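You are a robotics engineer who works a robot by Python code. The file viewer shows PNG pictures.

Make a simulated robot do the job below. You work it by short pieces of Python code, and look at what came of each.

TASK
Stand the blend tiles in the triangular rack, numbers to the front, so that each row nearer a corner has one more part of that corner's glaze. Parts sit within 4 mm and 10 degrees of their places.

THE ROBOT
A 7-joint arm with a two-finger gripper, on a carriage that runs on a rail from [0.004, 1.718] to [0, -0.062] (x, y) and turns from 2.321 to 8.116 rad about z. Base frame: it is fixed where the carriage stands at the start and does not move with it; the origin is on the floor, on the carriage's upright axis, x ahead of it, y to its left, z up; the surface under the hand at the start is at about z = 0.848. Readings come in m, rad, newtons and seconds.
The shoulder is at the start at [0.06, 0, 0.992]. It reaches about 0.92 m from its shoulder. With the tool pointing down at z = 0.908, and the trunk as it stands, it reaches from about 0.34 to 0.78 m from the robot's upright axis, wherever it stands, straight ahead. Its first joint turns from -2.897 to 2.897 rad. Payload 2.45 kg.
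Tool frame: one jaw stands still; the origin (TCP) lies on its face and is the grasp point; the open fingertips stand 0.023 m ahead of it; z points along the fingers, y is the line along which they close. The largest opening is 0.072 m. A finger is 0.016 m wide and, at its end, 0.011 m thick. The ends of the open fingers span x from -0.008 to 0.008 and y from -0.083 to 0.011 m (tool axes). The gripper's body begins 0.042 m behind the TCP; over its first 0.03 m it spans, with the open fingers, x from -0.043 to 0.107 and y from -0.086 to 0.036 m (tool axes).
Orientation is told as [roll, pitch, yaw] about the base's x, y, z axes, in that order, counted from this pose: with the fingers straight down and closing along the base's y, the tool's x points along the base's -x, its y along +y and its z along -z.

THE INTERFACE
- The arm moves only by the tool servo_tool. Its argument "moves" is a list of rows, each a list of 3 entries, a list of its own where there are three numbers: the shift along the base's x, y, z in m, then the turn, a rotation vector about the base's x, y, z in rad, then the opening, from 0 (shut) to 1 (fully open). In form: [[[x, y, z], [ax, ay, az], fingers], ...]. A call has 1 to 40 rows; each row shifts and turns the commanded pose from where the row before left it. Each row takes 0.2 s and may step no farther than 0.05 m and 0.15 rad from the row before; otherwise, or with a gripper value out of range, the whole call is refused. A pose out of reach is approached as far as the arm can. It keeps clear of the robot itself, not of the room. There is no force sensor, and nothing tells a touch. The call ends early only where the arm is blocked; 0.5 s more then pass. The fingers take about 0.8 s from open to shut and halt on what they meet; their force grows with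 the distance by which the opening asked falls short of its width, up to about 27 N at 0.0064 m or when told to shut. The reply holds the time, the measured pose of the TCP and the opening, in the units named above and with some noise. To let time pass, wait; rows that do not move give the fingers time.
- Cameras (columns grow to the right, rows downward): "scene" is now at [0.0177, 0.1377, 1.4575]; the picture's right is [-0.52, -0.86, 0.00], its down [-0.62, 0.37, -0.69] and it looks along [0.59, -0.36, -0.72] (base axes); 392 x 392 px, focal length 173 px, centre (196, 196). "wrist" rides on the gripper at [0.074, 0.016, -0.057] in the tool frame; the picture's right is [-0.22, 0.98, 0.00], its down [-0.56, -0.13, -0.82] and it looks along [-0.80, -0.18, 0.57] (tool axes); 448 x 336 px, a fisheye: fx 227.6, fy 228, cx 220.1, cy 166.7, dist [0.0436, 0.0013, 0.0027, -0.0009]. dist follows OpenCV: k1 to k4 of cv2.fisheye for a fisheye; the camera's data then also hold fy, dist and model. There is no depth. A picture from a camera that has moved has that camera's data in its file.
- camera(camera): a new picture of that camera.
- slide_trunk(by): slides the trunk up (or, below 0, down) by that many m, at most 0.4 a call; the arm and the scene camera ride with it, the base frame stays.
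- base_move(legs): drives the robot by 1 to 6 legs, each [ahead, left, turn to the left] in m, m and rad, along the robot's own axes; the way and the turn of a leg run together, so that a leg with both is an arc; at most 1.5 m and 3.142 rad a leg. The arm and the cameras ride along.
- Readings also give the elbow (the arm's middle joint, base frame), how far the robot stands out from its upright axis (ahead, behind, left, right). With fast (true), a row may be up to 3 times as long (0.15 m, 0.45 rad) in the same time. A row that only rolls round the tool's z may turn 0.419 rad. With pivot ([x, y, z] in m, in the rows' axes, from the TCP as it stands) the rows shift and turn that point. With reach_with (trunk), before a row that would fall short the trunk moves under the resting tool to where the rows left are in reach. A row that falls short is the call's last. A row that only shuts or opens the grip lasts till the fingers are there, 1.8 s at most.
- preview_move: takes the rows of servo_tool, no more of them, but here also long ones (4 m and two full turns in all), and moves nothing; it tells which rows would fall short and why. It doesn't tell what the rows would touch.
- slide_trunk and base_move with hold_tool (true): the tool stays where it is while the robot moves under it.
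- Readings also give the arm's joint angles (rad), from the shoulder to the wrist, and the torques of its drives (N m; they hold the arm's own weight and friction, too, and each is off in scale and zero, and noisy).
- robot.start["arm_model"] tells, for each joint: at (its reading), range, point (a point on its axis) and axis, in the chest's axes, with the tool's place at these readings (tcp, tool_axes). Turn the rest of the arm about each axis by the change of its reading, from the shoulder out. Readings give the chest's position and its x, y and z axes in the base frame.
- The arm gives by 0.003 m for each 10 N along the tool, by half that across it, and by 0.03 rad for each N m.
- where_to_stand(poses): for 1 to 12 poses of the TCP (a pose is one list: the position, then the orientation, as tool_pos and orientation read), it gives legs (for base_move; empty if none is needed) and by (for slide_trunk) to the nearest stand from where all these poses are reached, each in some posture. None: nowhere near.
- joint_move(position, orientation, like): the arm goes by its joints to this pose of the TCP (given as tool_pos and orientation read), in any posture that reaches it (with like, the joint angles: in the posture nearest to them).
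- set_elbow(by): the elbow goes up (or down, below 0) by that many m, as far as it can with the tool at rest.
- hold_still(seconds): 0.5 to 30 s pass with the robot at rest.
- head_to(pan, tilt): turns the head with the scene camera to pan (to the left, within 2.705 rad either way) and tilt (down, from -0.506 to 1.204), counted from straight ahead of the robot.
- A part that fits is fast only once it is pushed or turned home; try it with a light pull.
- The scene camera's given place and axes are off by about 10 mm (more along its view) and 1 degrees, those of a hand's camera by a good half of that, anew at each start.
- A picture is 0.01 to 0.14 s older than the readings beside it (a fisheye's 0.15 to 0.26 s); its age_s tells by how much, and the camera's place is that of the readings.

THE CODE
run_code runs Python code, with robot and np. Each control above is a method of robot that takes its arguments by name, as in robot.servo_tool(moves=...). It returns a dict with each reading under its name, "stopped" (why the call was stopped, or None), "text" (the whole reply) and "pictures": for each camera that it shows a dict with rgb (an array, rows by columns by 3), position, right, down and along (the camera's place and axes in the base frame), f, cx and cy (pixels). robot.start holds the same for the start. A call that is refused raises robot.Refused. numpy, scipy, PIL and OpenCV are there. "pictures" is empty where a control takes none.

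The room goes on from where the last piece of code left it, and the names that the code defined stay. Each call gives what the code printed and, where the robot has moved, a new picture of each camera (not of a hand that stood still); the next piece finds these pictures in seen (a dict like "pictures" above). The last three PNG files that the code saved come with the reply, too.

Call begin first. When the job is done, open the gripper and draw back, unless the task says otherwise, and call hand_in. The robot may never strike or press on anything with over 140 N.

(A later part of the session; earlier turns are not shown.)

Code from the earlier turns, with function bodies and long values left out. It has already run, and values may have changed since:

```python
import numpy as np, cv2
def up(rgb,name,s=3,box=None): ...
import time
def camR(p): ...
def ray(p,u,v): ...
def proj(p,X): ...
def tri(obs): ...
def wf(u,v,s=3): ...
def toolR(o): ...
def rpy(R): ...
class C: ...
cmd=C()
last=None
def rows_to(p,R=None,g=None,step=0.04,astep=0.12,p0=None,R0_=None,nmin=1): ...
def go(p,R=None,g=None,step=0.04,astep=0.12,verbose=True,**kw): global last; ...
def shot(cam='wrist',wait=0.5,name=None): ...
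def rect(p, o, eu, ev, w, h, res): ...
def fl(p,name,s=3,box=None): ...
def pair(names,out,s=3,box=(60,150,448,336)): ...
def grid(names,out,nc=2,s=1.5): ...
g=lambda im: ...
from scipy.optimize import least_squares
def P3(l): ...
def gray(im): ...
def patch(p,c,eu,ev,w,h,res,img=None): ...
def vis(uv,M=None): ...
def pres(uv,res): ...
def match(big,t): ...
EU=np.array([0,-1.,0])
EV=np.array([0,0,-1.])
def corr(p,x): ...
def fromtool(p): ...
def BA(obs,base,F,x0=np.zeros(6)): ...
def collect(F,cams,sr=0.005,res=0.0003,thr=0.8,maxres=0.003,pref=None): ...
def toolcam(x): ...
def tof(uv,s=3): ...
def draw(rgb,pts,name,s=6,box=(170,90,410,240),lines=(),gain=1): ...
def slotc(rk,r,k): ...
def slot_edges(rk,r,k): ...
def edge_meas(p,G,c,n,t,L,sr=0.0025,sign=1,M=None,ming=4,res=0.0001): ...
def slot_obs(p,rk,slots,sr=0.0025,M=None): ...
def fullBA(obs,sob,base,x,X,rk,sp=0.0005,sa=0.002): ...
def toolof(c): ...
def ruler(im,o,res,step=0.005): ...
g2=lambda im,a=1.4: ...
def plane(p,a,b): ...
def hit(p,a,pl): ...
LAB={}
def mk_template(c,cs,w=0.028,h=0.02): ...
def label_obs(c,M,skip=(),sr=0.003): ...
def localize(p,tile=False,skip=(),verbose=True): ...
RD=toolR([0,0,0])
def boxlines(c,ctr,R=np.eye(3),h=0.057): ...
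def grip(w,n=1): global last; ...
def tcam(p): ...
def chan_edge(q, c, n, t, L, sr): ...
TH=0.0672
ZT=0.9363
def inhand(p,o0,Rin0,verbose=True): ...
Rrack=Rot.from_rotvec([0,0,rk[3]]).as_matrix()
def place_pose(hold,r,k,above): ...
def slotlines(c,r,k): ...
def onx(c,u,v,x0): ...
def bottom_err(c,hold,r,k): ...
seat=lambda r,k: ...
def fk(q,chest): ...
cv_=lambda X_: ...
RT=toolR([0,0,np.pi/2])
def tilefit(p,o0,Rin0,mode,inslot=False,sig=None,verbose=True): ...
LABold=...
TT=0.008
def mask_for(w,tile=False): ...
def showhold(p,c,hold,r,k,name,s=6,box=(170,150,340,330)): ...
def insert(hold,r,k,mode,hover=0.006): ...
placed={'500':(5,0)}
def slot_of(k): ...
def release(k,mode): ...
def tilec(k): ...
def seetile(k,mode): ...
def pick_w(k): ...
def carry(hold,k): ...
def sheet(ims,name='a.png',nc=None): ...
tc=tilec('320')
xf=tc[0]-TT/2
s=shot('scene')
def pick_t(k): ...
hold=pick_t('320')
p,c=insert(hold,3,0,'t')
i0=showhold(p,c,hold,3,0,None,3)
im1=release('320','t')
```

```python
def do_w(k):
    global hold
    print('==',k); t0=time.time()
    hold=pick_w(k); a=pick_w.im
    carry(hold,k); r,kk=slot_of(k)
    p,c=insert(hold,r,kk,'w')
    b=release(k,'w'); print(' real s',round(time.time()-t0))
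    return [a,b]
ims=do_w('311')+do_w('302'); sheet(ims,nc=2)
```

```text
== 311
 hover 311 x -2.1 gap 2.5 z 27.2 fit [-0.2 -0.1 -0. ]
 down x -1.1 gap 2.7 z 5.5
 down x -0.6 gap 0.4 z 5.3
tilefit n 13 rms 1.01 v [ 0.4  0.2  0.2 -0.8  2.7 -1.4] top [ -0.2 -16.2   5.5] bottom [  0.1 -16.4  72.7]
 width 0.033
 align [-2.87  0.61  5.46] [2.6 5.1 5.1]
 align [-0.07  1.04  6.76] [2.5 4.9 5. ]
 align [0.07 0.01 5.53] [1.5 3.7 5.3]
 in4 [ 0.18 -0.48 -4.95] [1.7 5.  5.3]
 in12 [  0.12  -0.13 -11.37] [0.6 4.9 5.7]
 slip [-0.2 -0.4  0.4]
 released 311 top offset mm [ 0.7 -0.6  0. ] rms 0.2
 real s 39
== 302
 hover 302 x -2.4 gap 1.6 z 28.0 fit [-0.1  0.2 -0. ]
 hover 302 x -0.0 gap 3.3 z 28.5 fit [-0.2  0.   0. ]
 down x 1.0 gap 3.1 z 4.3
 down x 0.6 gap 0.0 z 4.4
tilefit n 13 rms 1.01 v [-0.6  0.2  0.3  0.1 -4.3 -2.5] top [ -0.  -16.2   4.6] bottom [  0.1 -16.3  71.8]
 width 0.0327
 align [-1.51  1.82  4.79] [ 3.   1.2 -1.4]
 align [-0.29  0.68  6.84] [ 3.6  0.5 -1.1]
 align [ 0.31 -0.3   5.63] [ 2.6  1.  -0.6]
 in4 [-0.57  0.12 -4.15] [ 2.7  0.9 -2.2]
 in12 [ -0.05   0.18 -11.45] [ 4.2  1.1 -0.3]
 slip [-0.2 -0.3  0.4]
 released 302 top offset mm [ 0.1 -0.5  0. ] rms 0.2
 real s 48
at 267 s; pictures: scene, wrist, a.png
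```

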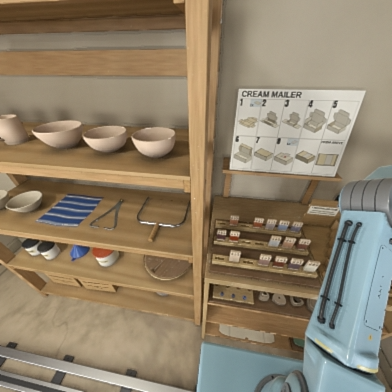

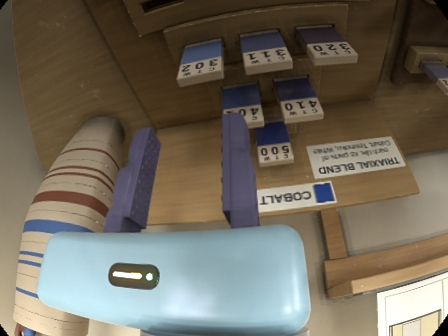

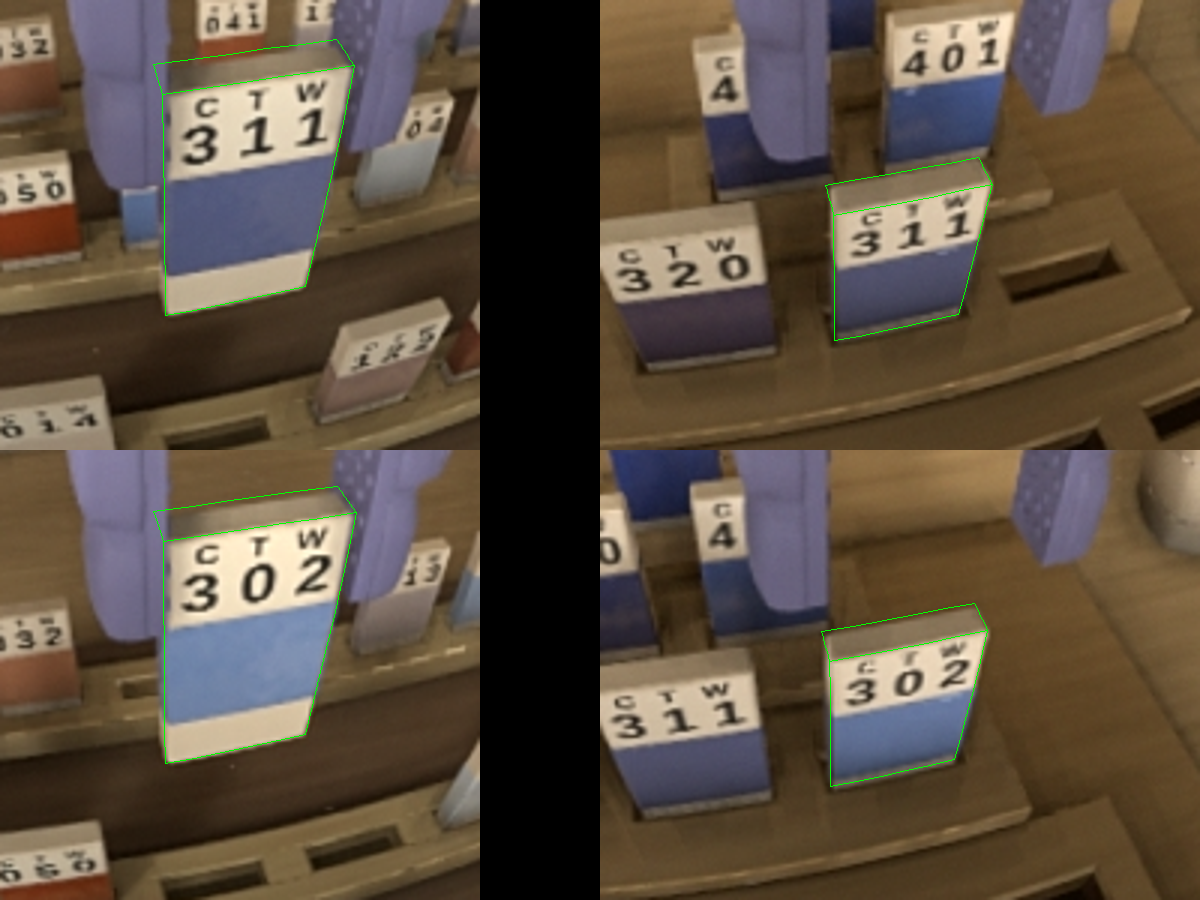

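```python
go([0.51,-0.1,1.04],g=0.016/0.072,verbose=False); go([0.50,0.05,1.03],RT)
tc=tilec('230'); xf=tc[0]-TT/2
go([xf-0.004,0.14,0.99]); print(last['elbow'])
s=shot('scene'); up(s['rgb'],'b.png',4,(150,130,330,290))
```

```text
at [0.4972, 0.0496, 1.0297] [0.003, 0.002, 1.573] g 0.016 err [-2.8 -0.4 -0.3] q [-0.656, 0.361, -0.688, 1.894, -0.045, 1.155, -2.04]
at [0.5018, 0.1409, 0.9907] [0.005, 0.002, 1.572] g 0.016 err [-0.9  0.9  0.7] q [-0.784, 0.463, -0.634, 1.874, 0.047, 1.073, -1.869]
[0.2232, 0.1327, 1.3426]
at 275 s; pictures: scene, wrist, b.png
```

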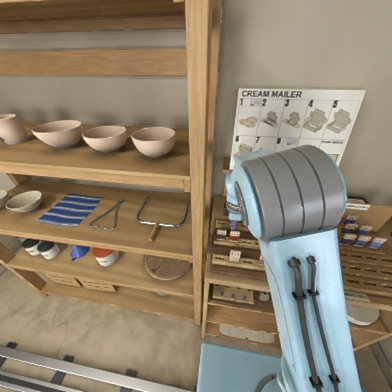

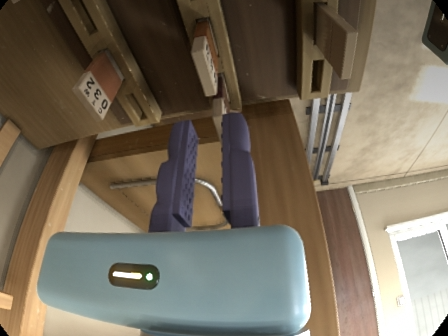

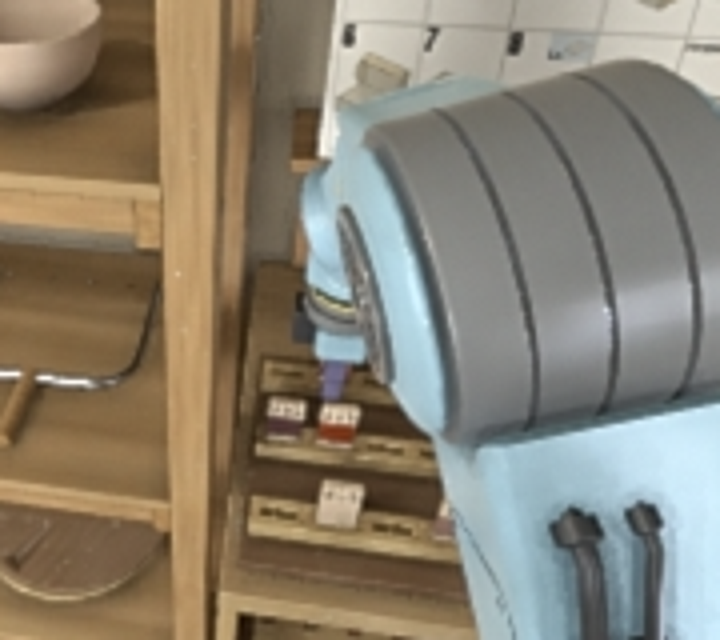

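```python
hold=pick_t('230'); a=pick_w.im
carry(hold,'230'); print(last['joint angles'])
p,c=insert(hold,2,0,'t')
im1=release('230','t'); sheet([a,im1])
go([0.48,-0.15,1.04],RD,g=0.040/0.072)
```

```text
at [0.5022, 0.175, 0.9637] [0.005, 0.002, 1.572] g 0.016 err [-0.5  0.8 -0.6] q [-0.81, 0.517, -0.588, 1.866, 0.094, 1.019, -1.803]
 hover lat -3.3 gap 4.2 z 28.1 fit [ 0.3 -0.1  0.1]
 down lat -2.4 gap 3.7 z 8.1 fit [-0.4  1.5  0.1]
 down lat -3.0 gap 0.5 z 9.2 fit [-0.1  1.1  0.1]
tilefit n 9 rms 1.74 v [-0.   0.5  0.2 -0.3  1.6  0.9] top [-3.  -3.3  9.4] bottom [-3.1 -3.6 76.6]
 width 0.008
[0.183, 0.586, -0.555, 1.707, 0.056, 1.121, -2.742]
 align [-1.12  0.59  6.26] [0.2 1.2 3.1]
 align [-0.3  -0.07  5.99] [0.3 0.7 3.2]
 in4 [ 0.08  0.74 -4.79] [0.2 1.1 1.4]
 in12 [  0.05   0.96 -11.28] [0.4 0.4 2.2]
 slip [-0.1  0.5  0.2]
 released 230 top offset mm [-0.2  1.   0.1] rms 1.1
at [0.4789, -0.1483, 1.0402] [-0.002, 0.0, 0.005] g 0.0396 err [-1.1  1.7  0.2] q [-0.456, 0.48, -1.08, 1.868, 0.12, 1.276, -1.171]
at 309 s; pictures: scene, wrist, a.png
```

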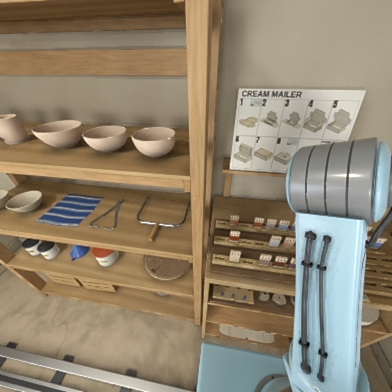

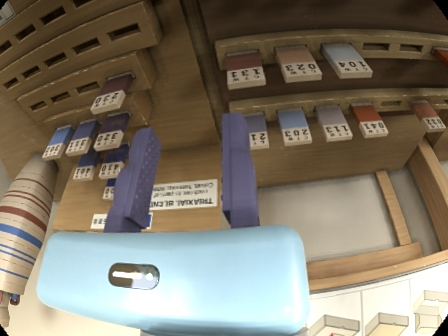

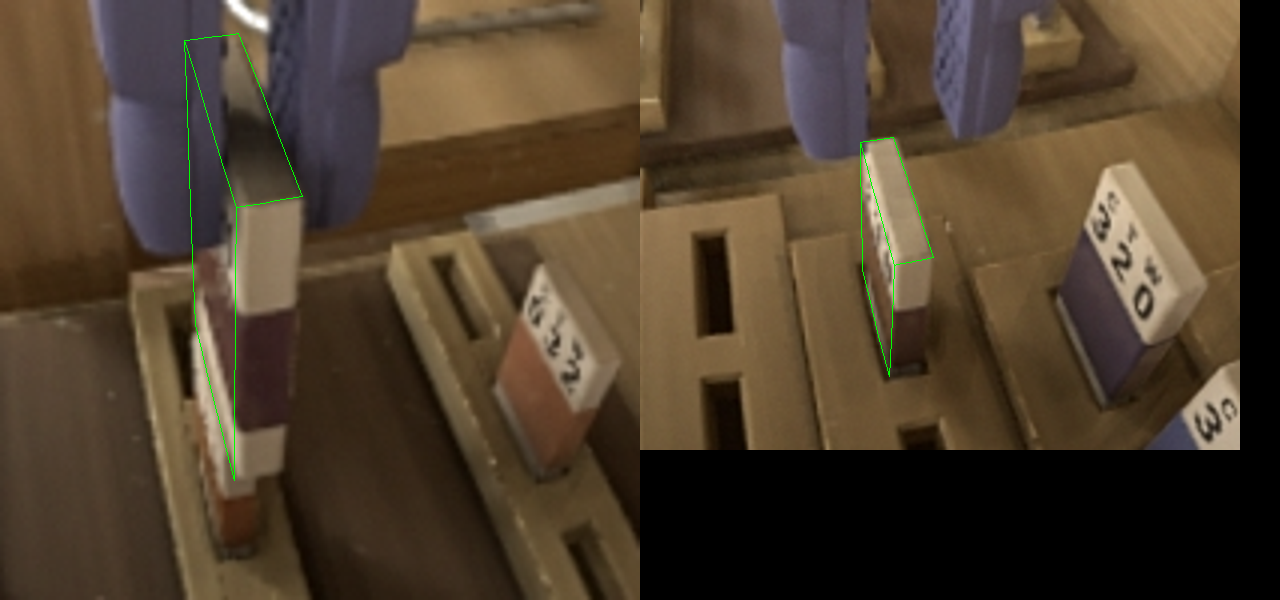

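```python
ims=[]
for k in ['221','212','203']: ims+=do_w(k)
sheet([i.resize((i.width*2//3,i.height*2//3)) for i in ims[0::2]+ims[1::2]],nc=3)
```

```text
== 221
 hover 221 x -2.0 gap 2.6 z 29.7 fit [ 0.1  0.  -0.1]
 down x -0.2 gap 3.0 z 4.7
 down x 0.3 gap 0.7 z 3.6
tilefit n 13 rms 1.17 v [-0.3 -0.   0.2  0.4  2.6 -1.7] top [ -0.  -16.4   3.8] bottom [ -0.  -16.3  71. ]
 width 0.0329
 align [-3.61  0.92  6.08] [1.2 3.3 6.1]
 align [ 0.34 -0.1   6.13] [ 4.  -4.3 -2. ]
 in4 [ 0.35  0.05 -3.  ] [ 4.3 -3.3 -2.3]
 in12 [  0.52   0.11 -11.24] [-2.8 -3.1 -3.1]
 slip [-0.1 -0.2  0.4]
 released 221 top offset mm [ 0.9 -0.6  0.1] rms 0.1
 real s 36
== 212
 hover 212 x -2.6 gap 3.5 z 30.0 fit [0.1 0.2 0.1]
 down x -0.8 gap 2.2 z 4.7
 down x -0.7 gap 0.1 z 3.9
tilefit n 13 rms 1.29 v [-0.3  0.2  0.4  0.4  3.2 -2.1] top [ -0.9 -16.2   4.4] bottom [ -0.6 -16.4  71.6]
 width 0.0328
 align [-1.55  1.39  5.86] [0.9 2.8 6.6]
 align [-1.36 -0.01  5.9 ] [-0.2  1.9 -2.2]
 align [0.29 0.1  5.77] [ 0.6  2.3 -1.8]
 in4 [-0.43  0.04 -3.07] [-0.4  1.6 -2. ]
 in12 [ -0.12   0.23 -11.56] [-0.1  1.7 -1.4]
 slip [ 0.  -0.2  0.2]
 released 212 top offset mm [ 0.1 -0.2  0. ] rms 0.2
 real s 38
== 203
 hover 203 x -1.5 gap 3.1 z 29.5 fit [ 0.   0.1 -0.1]
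 down x -0.5 gap 2.3 z 5.0
 down x -0.2 gap 0.6 z 5.0
tilefit n 13 rms 1.22 v [-0.3  0.1  0.3  0.8  4.1 -2.3] top [ -0.5 -16.3   5.4] bottom [ -0.1 -16.4  72.6]
 width 0.0328
 align [-2.25  1.36  6.64] [2.6 5.3 4.8]
 align [0.21 0.54 5.42] [1.3 3.5 5. ]
 in4 [-0.52  0.48 -3.37] [0.7 4.4 4.4]
 in12 [  0.66  -0.61 -11.35] [4.1 5.2 4.6]
 slip [-0.3 -0.2  0.5]
 released 203 top offset mm [ 1.3 -0.4  0. ] rms 0.2
 real s 34
at 385 s; pictures: scene, wrist, a.png
```

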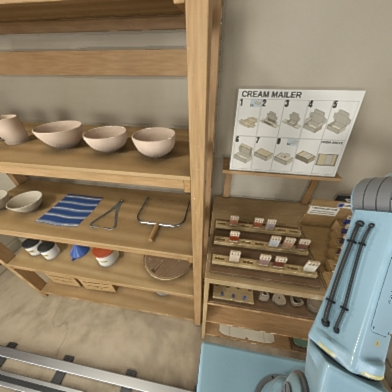

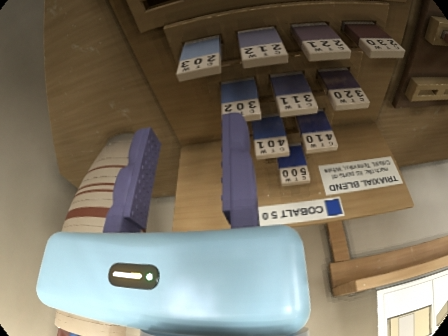

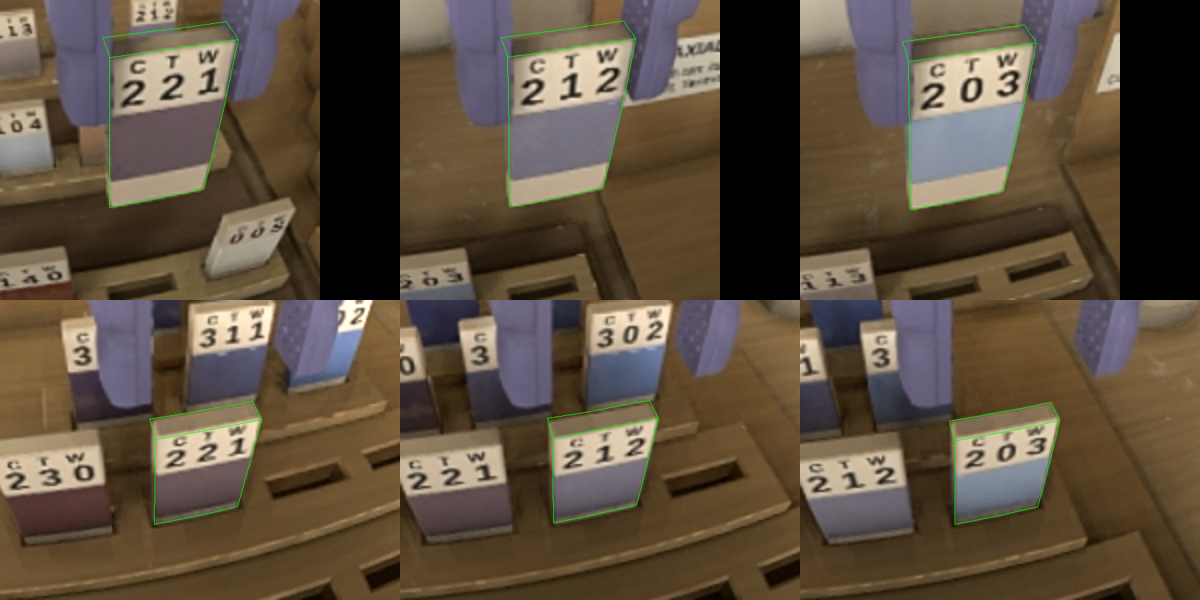

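```python
ims=[]
for k in ['140','131','122']: ims+=do_w(k)
sheet([i.resize((i.width*2//3,i.height*2//3)) for i in ims[0::2]+ims[1::2]],nc=3)
```

```text
== 140
 hover 140 x -1.0 gap 3.4 z 27.6 fit [ 0.1  0.1 -0.1]
 down x 0.0 gap 2.8 z 6.0
 down x 0.3 gap 0.3 z 6.2
tilefit n 13 rms 2.2 v [-0.8 -0.1  0.2  0.6  2.8 -1.6] top [ -0.5 -16.5   6.3] bottom [ -0.3 -16.6  73.5]
 width 0.033
 align [-1.99  1.59  7.52] [1.3 5.9 6.1]
 align [ 0.04 -0.98  5.37] [-4.2 -4.5 -2.8]
 align [-0.23 -0.04  6.27] [-3.8 -4.4 -2.7]
 in4 [-0.08  0.37 -4.85] [-5.  -4.7 -2.7]
 in12 [ -0.11   0.28 -11.66] [-4.6 -3.5 -2.8]
 slip [ 0.1 -1.1  0.1]
 released 140 top offset mm [ 0.2 -0.   0.1] rms 0.4
 real s 35
== 131
 hover 131 x -0.4 gap 1.8 z 28.8 fit [ 0.1  0.1 -0. ]
 hover 131 x -0.6 gap 3.3 z 28.9 fit [ 0.   0.1 -0.1]
 down x -0.5 gap 3.6 z 4.9
 down x 0.2 gap 0.1 z 4.8
tilefit n 10 rms 0.97 v [-0.1  0.1  0.2  0.2  0.6 -1.5] top [  0.1 -16.3   5. ] bottom [  0.1 -16.1  72.2]
 width 0.0327
 align [-1.97  0.1   7.28] [2.6 2.2 4.3]
 align [-0.53  0.61  5.86] [2.7 1.8 4.6]
 align [-0.6   0.65  5.9 ] [2.6 1.8 4.7]
 align [-0.27 -0.7   5.15] [1.5 0.  5. ]
 align [ 0.6  -0.27  6.55] [ 2.4 -0.2  5. ]
 in4 [ 0.35  0.42 -5.04] [2.6 2.6 4.2]
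 in12 [ -0.69   0.73 -10.62] [1.2 0.4 4.7]
 in12b [  0.04  -0.33 -11.12] [-0.8  3.3  3.8]
 slip [-0.2 -0.1  0.4]
 released 131 top offset mm [ 0.9 -0.9  0.1] rms 0.3
 real s 47
== 122
 hover 122 x -2.7 gap 2.9 z 28.3 fit [-0.3 -0.1  0.1]
 down x -1.0 gap 2.9 z 5.3
 down x 0.5 gap 0.1 z 5.5
tilefit n 13 rms 1.12 v [-0.1  0.3  0.2 -0.7  1.7 -2.8] top [  0.4 -16.1   5.7] bottom [  0.4 -16.2  72.9]
 width 0.0331
 align [-2.77  0.5   6.92] [2.3 3.7 5.3]
 align [-0.77  0.79  5.81] [2.3 3.  5.8]
 align [0.42 0.83 5.43] [2.2 3.4 5.2]
 align [ 0.4  -0.11  6.39] [2.1 3.3 5.8]
 in4 [-0.02  0.29 -4.38] [2.6 4.4 5.9]
 in12 [ -0.56  -0.25 -11.07] [0.9 4.6 5. ]
 slip [-0.3 -0.4  0.6]
 released 122 top offset mm [ 0.2 -0.7  0.1] rms 0.2
 real s 44
at 468 s; pictures: scene, wrist, a.png
```

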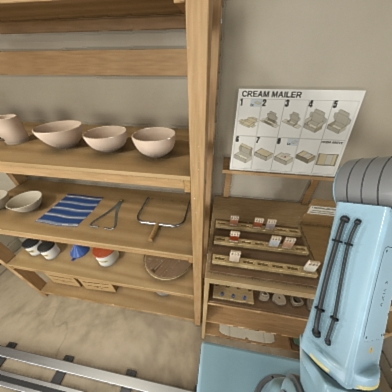

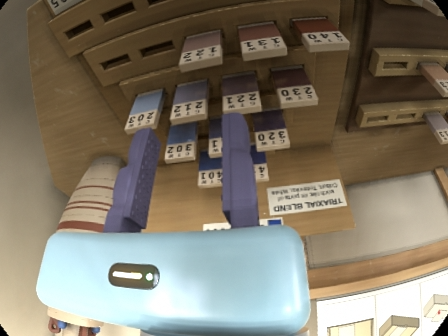

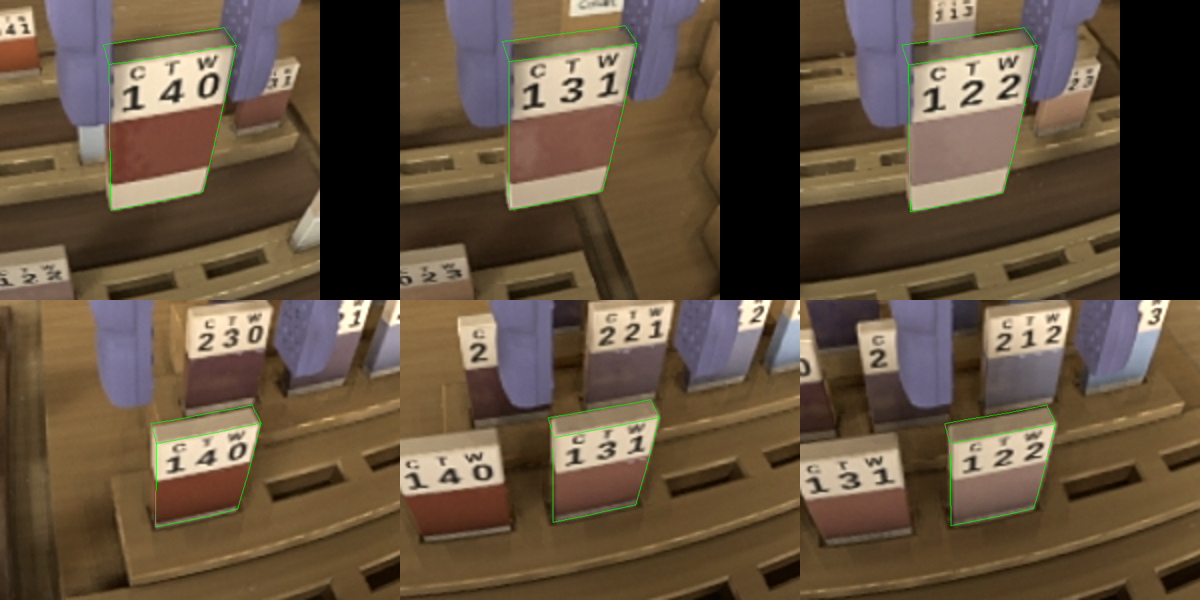

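```python
ims=[]
for k in ['113','104']: ims+=do_w(k)
sheet([i.resize((i.width*2//3,i.height*2//3)) for i in ims[0::2]+ims[1::2]],nc=2)
LM={}
for n,P in enumerate([[0.40,-0.44,1.0],[0.42,-0.39,0.99],[0.40,-0.33,1.0],[0.42,-0.28,0.99],[0.40,-0.22,1.0]]):
    go([P[0],P[1],1.03] if n==0 else P,RD,verbose=False)
    if n==0: go(P,verbose=False)
    LM[n]=localize(shot())
fl(LM[2],'b.png',3)
```

```text
== 113
 hover 113 x -2.6 gap 4.7 z 28.7 fit [-0.2  0.1  0. ]
 hover 113 x -0.3 gap 3.1 z 28.8 fit [-0.2  0.1 -0. ]
 down x -0.5 gap 1.9 z 4.2
 down x -0.3 gap 0.3 z 5.3
tilefit n 13 rms 1.1 v [-0.3  0.1  0.3  0.8  5.1 -1.9] top [ -0.6 -16.3   5.6] bottom [ -0.5 -16.5  72.8]
 width 0.0329
 align [-2.86  1.85  6.3 ] [0.1 3.6 5.6]
 align [-0.44  0.15  5.05] [1.  4.6 6.6]
 in4 [ 0.24 -0.69 -3.24] [1.7 4.  6.4]
 in12 [ -0.22   0.23 -11.66] [-1.4  4.2  6.2]
 slip [-0.3 -0.4  0.5]
 released 113 top offset mm [ 0.3 -0.4  0. ] rms 0.3
 real s 50
== 104
 hover 104 x -2.6 gap 3.2 z 28.8 fit [-0.3  0.1  0.1]
 down x -1.2 gap 3.4 z 5.9
 down x -0.5 gap 0.3 z 5.0
tilefit n 13 rms 2.19 v [-0.3 -0.1  0.4  1.3  7.1 -2.2] top [ -0.8 -16.5   5.4] bottom [ -0.4 -16.4  72.6]
 width 0.0328
 align [-3.68  0.97  5.89] [ 1.8 -0.6  8.7]
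 align [-0.53  0.14  5.53] [ 3.4 -0.8 -1.6]
 in4 [ 0.42  0.26 -2.71] [ 2.3 -0.4 -1.9]
 in12 [  0.44   0.3  -11.45] [ 1.4 -1.3 -0.9]
 slip [ 0.1 -0.   0.2]
 released 104 top offset mm [ 0.5 -0.6 -0. ] rms 0.3
 real s 41
loc: labels 0 edges 20 rms 0.88 d [ 0.5  0.3 -0.6 -0.2  0.4 -0.1] tool [ 0.3981 -0.4399  1.001 ] [ 0.0002 -0.0003  0.002 ]
loc: labels 0 edges 22 rms 0.58 d [ 0.1  0.   0.4 -0.6  0.2 -0. ] tool [ 0.4185 -0.3868  0.9915] [-0.0002  0.0009  0.0021]
loc: labels 0 edges 24 rms 0.32 d [ 0.1 -0.4 -0.8 -0.  -0.1  0.3] tool [ 0.3982 -0.3281  0.9989] [-0.      0.0009  0.0026]
loc: labels 2 edges 21 rms 0.44 d [-0.9 -0.1  0.2 -0.1 -0.  -0.6] tool [ 0.4175 -0.2782  0.9904] [-0.0015 -0.0005  0.0007]
loc: labels 2 edges 15 rms 0.38 d [ 0.1  0.1 -0.3 -0.2  0.   0.9] tool [ 0.3966 -0.2183  1.0004] [-0.0015  0.0001  0.0018]
at 529 s; pictures: scene, wrist, a.png, b.png
```

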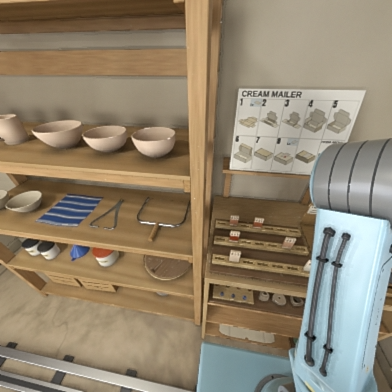

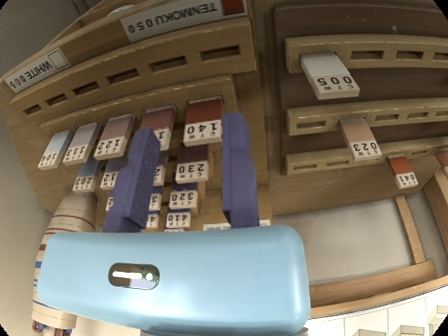

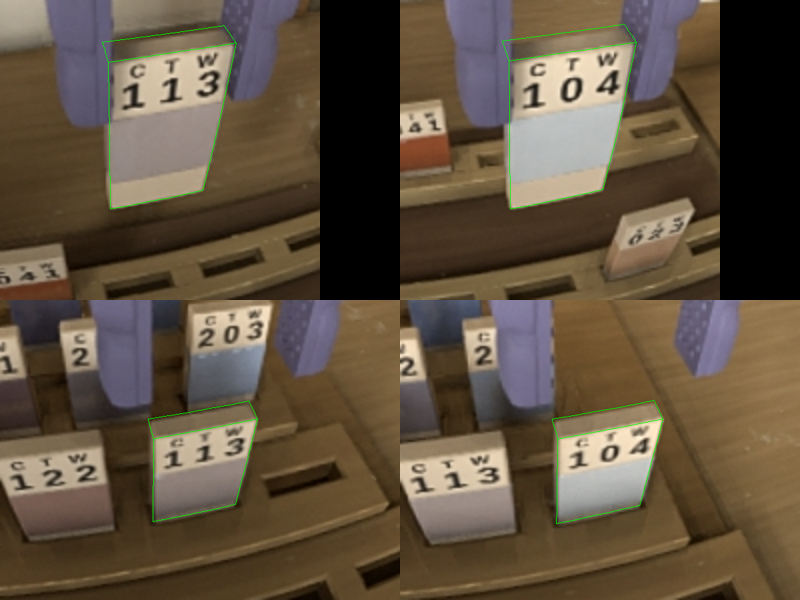

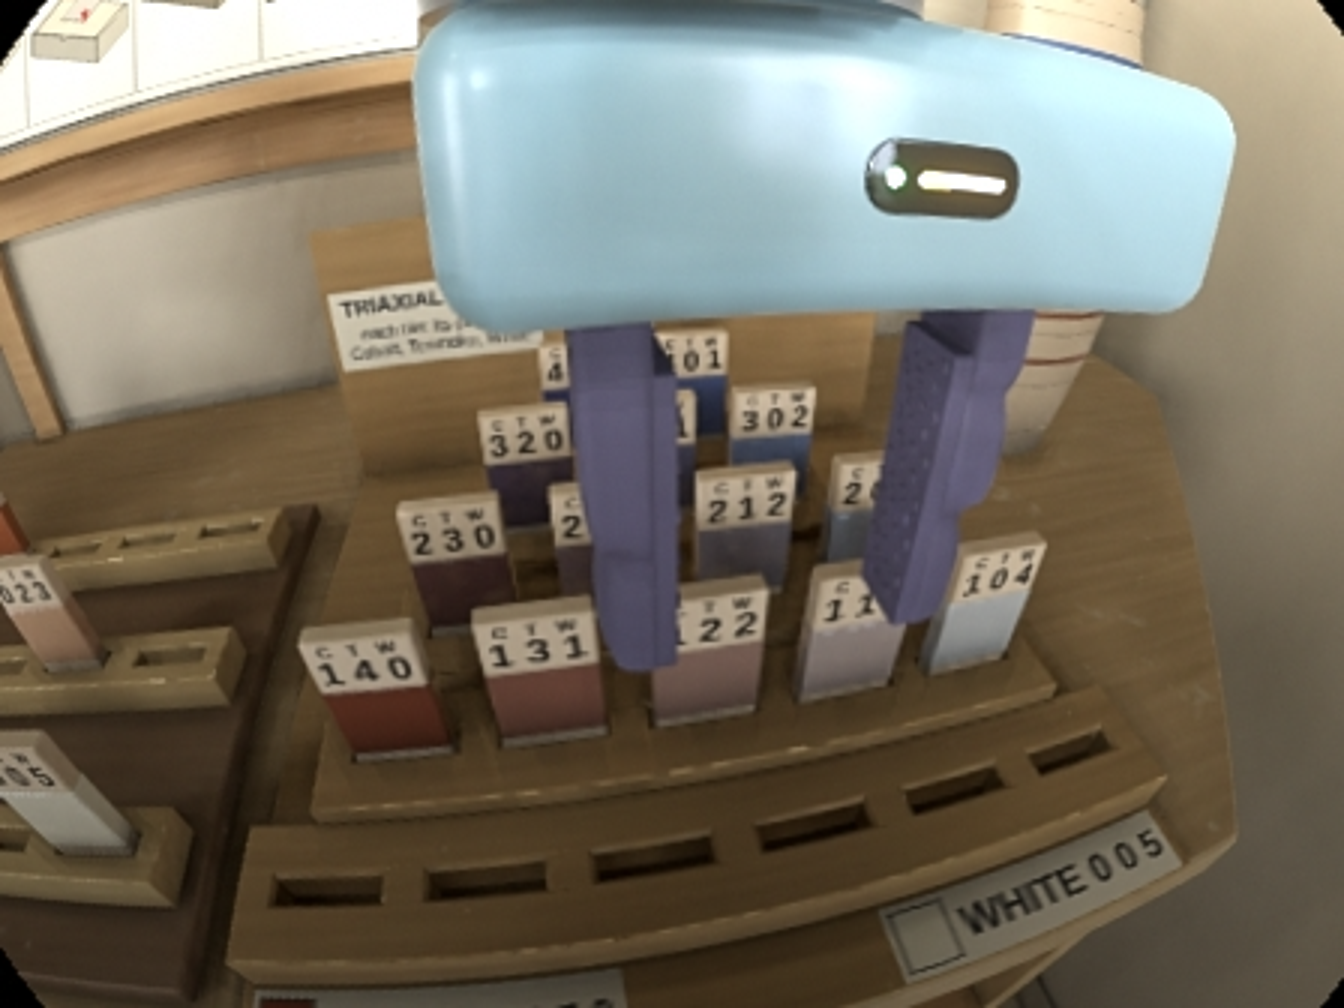

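```python
def measure_labels(keys,views,verbose=True):
    out={}
    for k in keys:
        f=LABold[k]; r,kk=placed[k]
        off=np.array([-TT/2,-0.0014,0.9247-ZT]) if k=='500' else f['c']-tilec(k)
        c0=seat(r,kk)+Rrack@off; ob=[]
        for c in views:
            G=gray(c['rgb']); t,uv=patch(c,c0,EU,EV,f['w'],f['h'],0.0003,G); d=c['position']-c0
            if not vis(uv,c['mask']) or pres(uv,0.0003)>0.0025 or -d[0]/np.linalg.norm(d)<0.3: continue
            big,_=patch(c,c0,EU,EV,f['w']+0.01,f['h']+0.01,0.0003,G); mm=match(cv2.GaussianBlur(big,(0,0),1.0),f['t'])
            if mm and mm[2]>0.85: ob.append((c,proj(c,c0+0.0003*(mm[0]*EU+mm[1]*EV))))
        if not ob: 
            if verbose: print(k,'none')
            continue
        s=least_squares(lambda v:np.r_[np.ravel([proj(c,c0+v)-uv for c,uv in ob])/0.3,v/[0.004,0.004,0.001]],np.zeros(3),x_scale=0.001)
        out[k]=(c0+s.x,len(ob))
        if verbose: print(k,len(ob),np.round(s.x*1000,1),round(float(np.sqrt((s.fun[:-3]**2).mean())*0.3),2))
    return out
ml=measure_labels([k for k in placed if k[0] in '123'],list(LM.values()))
for k,(c_,n) in ml.items():
    if n>=2: LAB['p'+k]=dict(LABold[k],c=c_)
go([0.40,-0.2,1.03],verbose=False)
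ims=[]
for k in ['050','041','032']: ims+=do_w(k)
sheet([i.resize((i.width*2//3,i.height*2//3)) for i in ims[0::2]+ims[1::2]],nc=3)
```

```text
320 4 [-0.2 -0.8  0.7] 0.11
311 3 [ 0.4 -0.4  0.8] 0.05
302 2 [ 0.6 -0.3  0.5] 0.1
230 4 [0.2 0.4 1. ] 0.09
221 3 [ 0.4 -0.5  1.2] 0.07
212 2 [ 0.4 -0.1  0.6] 0.12
203 1 [ 1.6 -1.1  0.2] 0.01
140 5 [-0.6  0.3  1. ] 0.09
131 3 [ 0.3 -0.6  1. ] 0.08
122 3 [-0.3 -0.7  0.7] 0.04
113 3 [-0.2 -0.4  0.8] 0.06
104 1 [ 0.6 -1.9  0.2] 0.02
== 050
 hover 050 x -1.7 gap 2.6 z 28.0 fit [-0.1  0.1 -0. ]
 down x -0.0 gap 1.6 z 5.7
 down x -0.5 gap 0.9 z 5.0
 down x -0.9 gap 0.2 z 5.5
tilefit n 12 rms 0.54 v [-0.   0.3  0.  -1.4  2.6 -1.5] top [ -1.  -16.1   5.6] bottom [ -0.9 -16.1  72.8]
 width 0.0327
 align [-1.87 -1.12  6.34] [1.8 1.9 5.6]
 align [-0.3   0.38  5.54] [0.8 1.7 4.7]
 in4 [-0.41  0.72 -4.  ] [1.8 0.6 5.8]
 in12 [ -0.36   0.77 -11.41] [0.5 1.8 5.5]
 slip [-0.8 -0.7  0.8]
 released 050 top offset mm [0.4 0.4 0.2] rms 0.5
 real s 46
== 041
 hover 041 x -1.6 gap 2.2 z 28.4 fit [ 0.   0.2 -0.1]
 down x -1.5 gap 2.8 z 5.0
 down x -0.0 gap 0.3 z 4.9
tilefit n 13 rms 0.86 v [-0.4  0.2  0.2  0.5  3.1 -1.1] top [ -0.4 -16.2   5.2] bottom [ -0.3 -16.2  72.4]
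 width 0.0325
 align [-1.81  0.75  5.39] [3.3 0.4 5. ]
 align [-0.8   0.87  5.31] [3.2 0.1 5.3]
 align [-0.1   0.39  6.92] [3.1 0.6 4.7]
 in4 [-0.39 -0.05 -4.77] [ 4.2 -1.6  5.5]
 in12 [ -0.31  -0.51 -11.4 ] [2.4 1.1 4.9]
 slip [-0.  -0.3  0.3]
 released 041 top offset mm [ 0.3 -0.7  0.1] rms 0.2
 real s 51
== 032
 hover 032 x -2.2 gap 3.5 z 29.2 fit [-0.2 -0.   0.2]
 down x 0.0 gap 2.4 z 4.3
 down x -0.3 gap 1.2 z 5.0
 down x -0.2 gap 0.3 z 5.0
tilefit n 12 rms 0.69 v [-0.3 -0.  -0.1 -1.5  4.1 -0.5] top [ -0.5 -16.4   5. ] bottom [ -0.2 -16.4  72.2]
 width 0.033
 align [-2.66  2.    5.68] [3.1 2.  1.4]
 align [-0.6   0.16  5.71] [4.4 3.2 3.9]
 align [0.41 0.35 6.66] [5.3 2.8 2.6]
 in4 [-0.12 -0.07 -3.46] [4.7 3.6 4.1]
 in12 [ -0.16  -0.46 -11.88] [3.  3.4 3.3]
 slip [-0.2 -0.3  0.2]
 released 032 top offset mm [ 0.3 -0.5 -0. ] rms 0.1
 real s 51
at 615 s; pictures: scene, wrist, a.png
```

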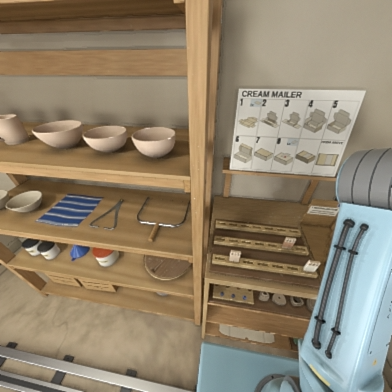

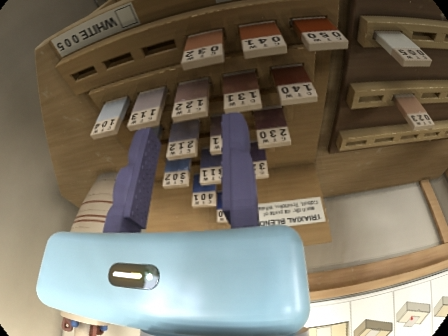

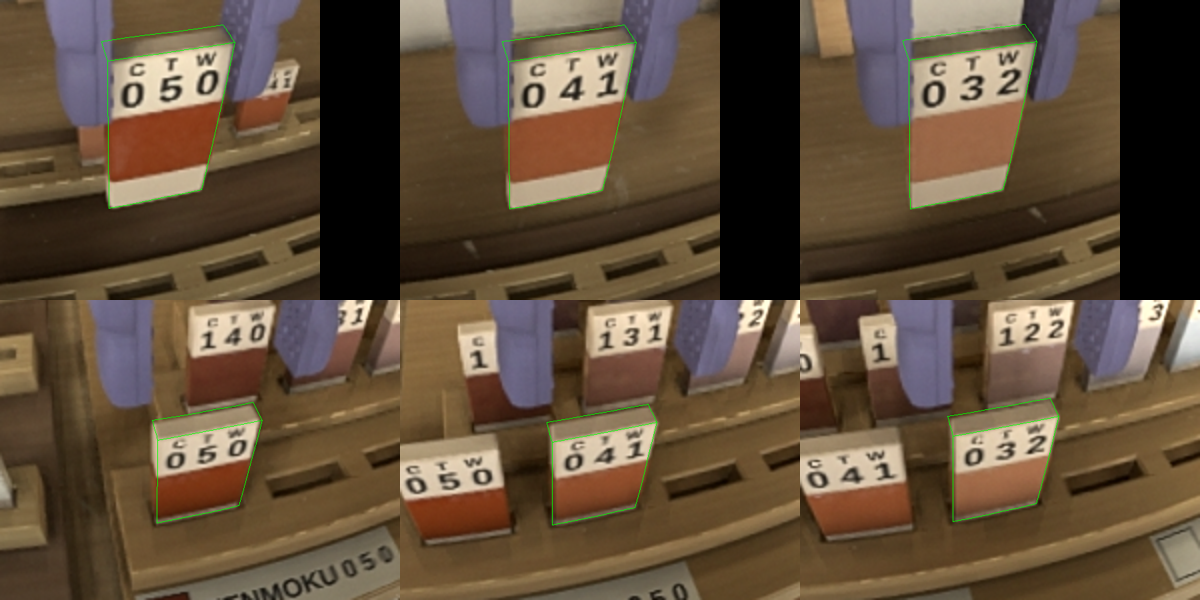

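```python
ims=[]
for k in ['023','014']: ims+=do_w(k)
sheet([i.resize((i.width*2//3,i.height*2//3)) for i in ims[0::2]+ims[1::2]],nc=2)
```

```text
== 023
 hover 023 x -3.4 gap 4.1 z 28.8 fit [-0.2  0.1  0.1]
 hover 023 x -0.2 gap 2.6 z 28.8 fit [-0.1  0.1  0. ]
 down x -0.0 gap 1.8 z 4.2
 down x 0.3 gap 0.7 z 4.0
tilefit n 13 rms 1.04 v [-0.1  0.1  0.1 -1.3  3.6 -1.1] top [  0.2 -16.3   4.2] bottom [  0.6 -16.3  71.4]
 width 0.0328
 align [-2.6   1.81  6.09] [ 5.7 -3.7  3.7]
 align [-0.32  0.07  5.92] [ 5.6 -4.4  3.9]
 in4 [-0.23 -0.2  -4.79] [ 5.7 -4.2  4.1]
 in12 [ -0.44  -0.15 -11.42] [ 2.5 -3.4  4.2]
 slip [-0.5 -0.5  0.6]
 released 023 top offset mm [ 0.2 -0.6  0. ] rms 0.2
 real s 45
== 014
 hover 014 x -5.1 gap 3.5 z 28.7 fit [-0.5 -0.3  0. ]
 down x -0.7 gap 2.6 z 4.7
 down x -0.6 gap 0.2 z 4.4
tilefit n 11 rms 2.43 v [-0.3  0.1  0.2 -0.2  4.9 -2.7] top [ -0.8 -16.3   4.7] bottom [ -0.3 -16.5  71.9]
 width 0.0326
 align [-3.3   1.23  5.42] [-0.6 -1.5  7.6]
 align [-0.24  0.12  6.33] [-0.6 -2.7 -1.2]
 in4 [-0.49  0.02 -4.8 ] [ 0.8 -2.3 -1.1]
 in12 [ -0.17  -0.11 -11.54] [-1.2 -2.5 -0.4]
 slip [0.  0.1 0.2]
 released 014 top offset mm [ 0.4 -0.5 -0. ] rms 0.4
 real s 48
at 669 s; pictures: scene, wrist, a.png
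```

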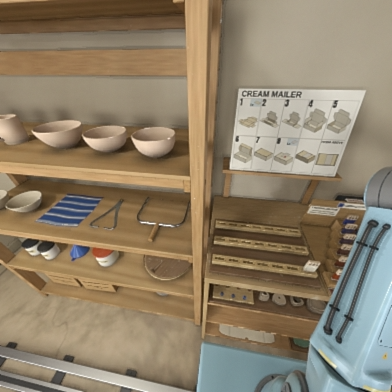

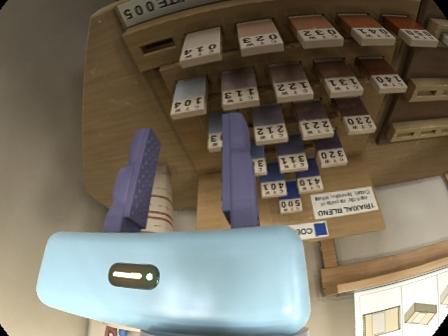

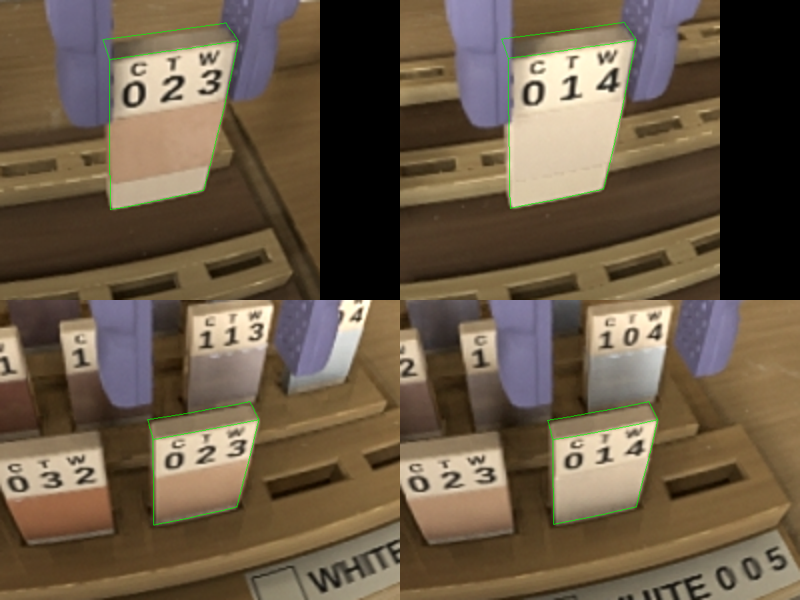

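```python
ims=do_w('005'); sheet(ims)
grip(0.072)
V=[]
for P in [[0.38,-0.46,1.03],[0.36,-0.38,1.01],[0.38,-0.30,1.03],[0.36,-0.21,1.02],[0.46,-0.24,1.04],[0.52,-0.30,1.05],[0.50,-0.40,1.05],[0.44,-0.34,1.06],[0.33,-0.27,1.10]]:
    go(P,RD,verbose=False); V.append(localize(shot(),verbose=False))
ml=measure_labels(sorted(placed,reverse=True),V)
fl(V[-1],'b.png',5,(130,90,390,290)); fl(V[3],'c.png',3)
```

```text
== 005
 hover 005 x -2.8 gap 3.8 z 27.8 fit [ 0.1  0.3 -0. ]
 hover 005 x 0.0 gap 2.7 z 27.9 fit [ 0.   0.2 -0. ]
 down x -0.6 gap 1.7 z 6.0
 down x -0.4 gap 0.7 z 6.1
tilefit n 13 rms 1.43 v [-0.4 -0.1  0.4  2.3  2.9 -3.2] top [ -0.8 -16.5   6.5] bottom [ -0.4 -17.   73.7]
 width 0.0329
 align [-3.94  0.85  6.32] [ 4.9 -1.8  7.4]
 align [0.47 0.39 5.56] [-3.6 -3.  -1.6]
 in4 [-0.34 -0.35 -4.24] [-4.2 -4.7 -2.8]
Traceback (most recent call last):
  File "code50", line 2, in <module>
    ims=do_w('005'); sheet(ims)
  File "code42", line 7, in do_w
    p,c=insert(hold,r,kk,'w')
        ~~~~~~^^^^^^^^^^^^^^^
  File "code36", line 16, in insert
    showhold(p,c,hold,r,k,'a.png',5); raise RuntimeError(f'not in: {e} {d}')
                                      ^^^^^^^^^^^^^^^^^^^^^^^^^^^^^^^^^^^^^^
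RuntimeError: not in: [-0.00034 -0.00035 -0.00424] [-0.00224 -0.0011   0.00213]
at 690 s; pictures: scene, wrist, a.png
```

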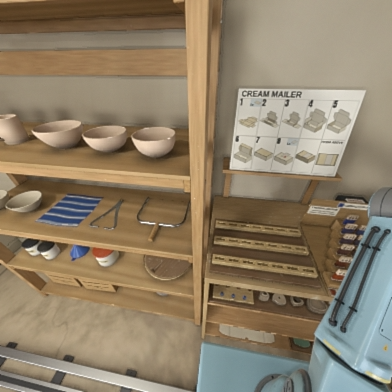

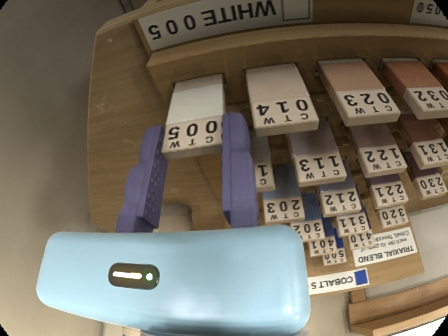

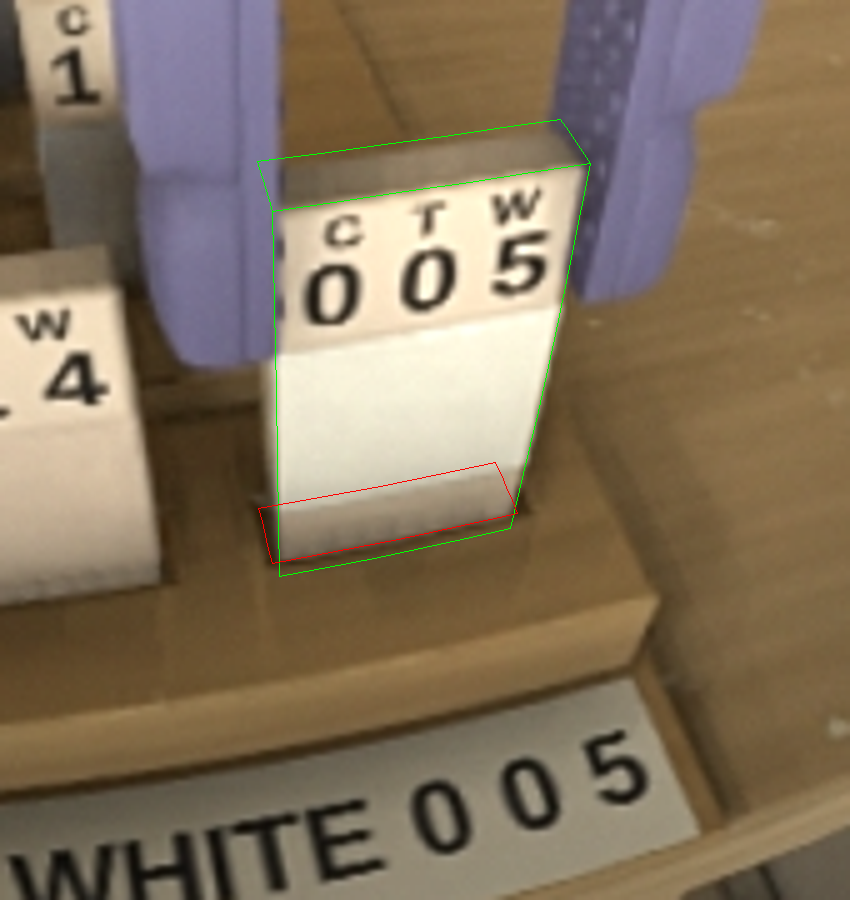

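```python
p0=shot(); c=localize(p0,tile=0.082); e,a=bottom_err(c,hold,0,5); print(np.round(e*1000,2))
go(cmd.p-[0.5*e[0],0.5*e[1],e[2]+0.0118],step=0.002); print(last['joint torques'])
p=shot(); c=localize(p,tile=0.082); e,a=bottom_err(c,hold,0,5); print(np.round(e*1000,2),np.round(a*1000,1))
print('label shift px',match(gray(p['rgb'])[116:156,164:224],gray(p0['rgb'])[121:151,169:219]))
showhold(p,c,hold,0,5,'a.png',5,(130,150,340,330))
```

```text
loc: labels 6 edges 0 rms 0.34 d [-0.8  0.2  0.1 -0.1  0.4 -0.5] tool [ 0.4009 -0.4561  0.9437] [ 0.0031 -0.0111 -0.0091]
[-0.29 -0.37 -4.13]
at [0.4015, -0.4557, 0.935] [0.003, -0.011, -0.006] g 0.0329 err [-3.4  0.7 -1.2] q [0.419, 0.857, -0.885, 1.531, 0.365, 1.299, -1.829]
[0.6, -22.92, -6.07, -5.88, -0.1, 0.07, 0.06]
loc: labels 6 edges 0 rms 0.47 d [-0.3  0.  -0.  -0.6  0.3  0.2] tool [ 0.4012 -0.4556  0.9361] [ 0.0034 -0.01   -0.007 ]
[ -0.08   0.14 -11.73] [-3.9 -3.8 -0.7]
label shift px (np.float64(0.0022027299273759127), np.float64(0.01436582487076521), np.float32(0.999565))
at 692 s; pictures: scene, wrist, a.png
```

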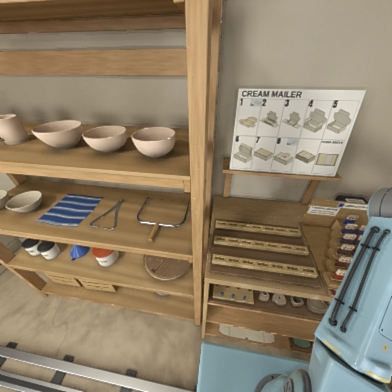

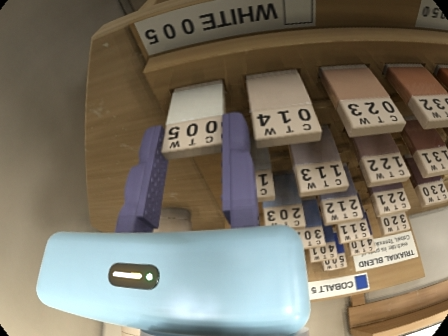

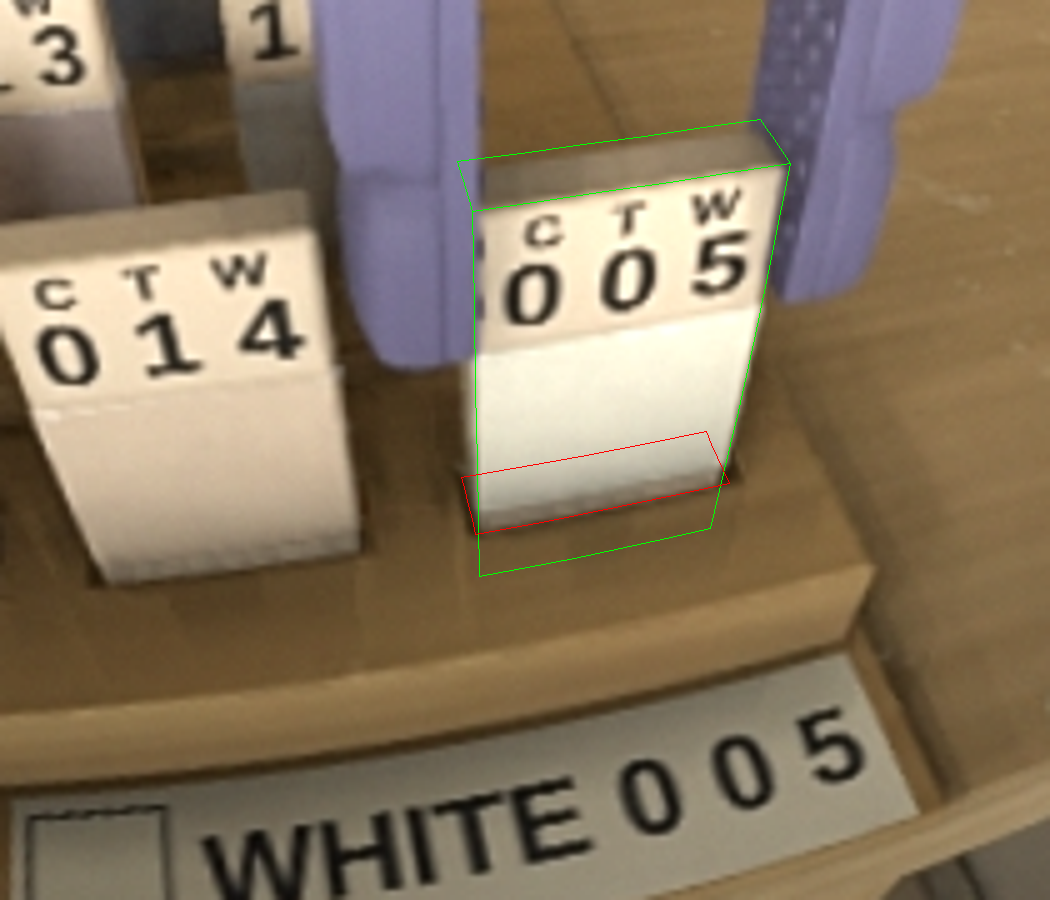

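```python
release('005','w').save('a.png')
grip(0.072)
V=[]
for P in [[0.38,-0.46,1.03],[0.36,-0.38,1.01],[0.38,-0.30,1.03],[0.36,-0.21,1.02],[0.46,-0.24,1.04],[0.52,-0.30,1.05],[0.50,-0.40,1.05],[0.44,-0.34,1.06],[0.34,-0.27,1.10]]:
    go(P,RD,verbose=False); V.append(localize(shot(),verbose=False))
ml=measure_labels(sorted(placed,reverse=True),V)
fl(V[-1],'b.png',5,(130,90,390,300)); fl(V[0],'c.png',3)
```

```text
released 005 top offset mm [ 0.4 -0.2 -0.1] rms 2.7
500 4 [ 0.8 -0.8  0.5] 0.05
410 3 [0.4 0.1 0.2] 0.04
401 4 [ 0.3 -1.2  0.8] 0.04
320 7 [-0.1 -0.8  0.6] 0.04
311 5 [ 0.5 -0.3  0.5] 0.06
302 5 [ 0.2 -0.3  0.6] 0.05
230 7 [0.4 0.4 0.8] 0.04
221 5 [ 0.5 -0.5  1.1] 0.05
212 2 [ 0.2 -0.1  0.6] 0.06
203 4 [ 0.9 -0.8  0.6] 0.07
140 6 [-0.4  0.3  0.9] 0.05
131 5 [ 0.4 -0.6  1. ] 0.07
122 3 [-0.2 -0.7  0.8] 0.07
113 3 [-0.  -0.4  0.6] 0.04
104 1 [ 1.1 -1.   0.1] 0.01
050 3 [-0.3  0.5  0.6] 0.09
041 5 [-0.4 -0.7  0.9] 0.07
032 4 [-0.5 -0.6  0.7] 0.04
023 2 [-0.3 -0.4  0.7] 0.06
014 3 [-0.2  0.   0.4] 0.08
005 2 [-0.2  0.1  0.8] 0.16
at 711 s; pictures: scene, wrist, a.png, b.png, c.png
```

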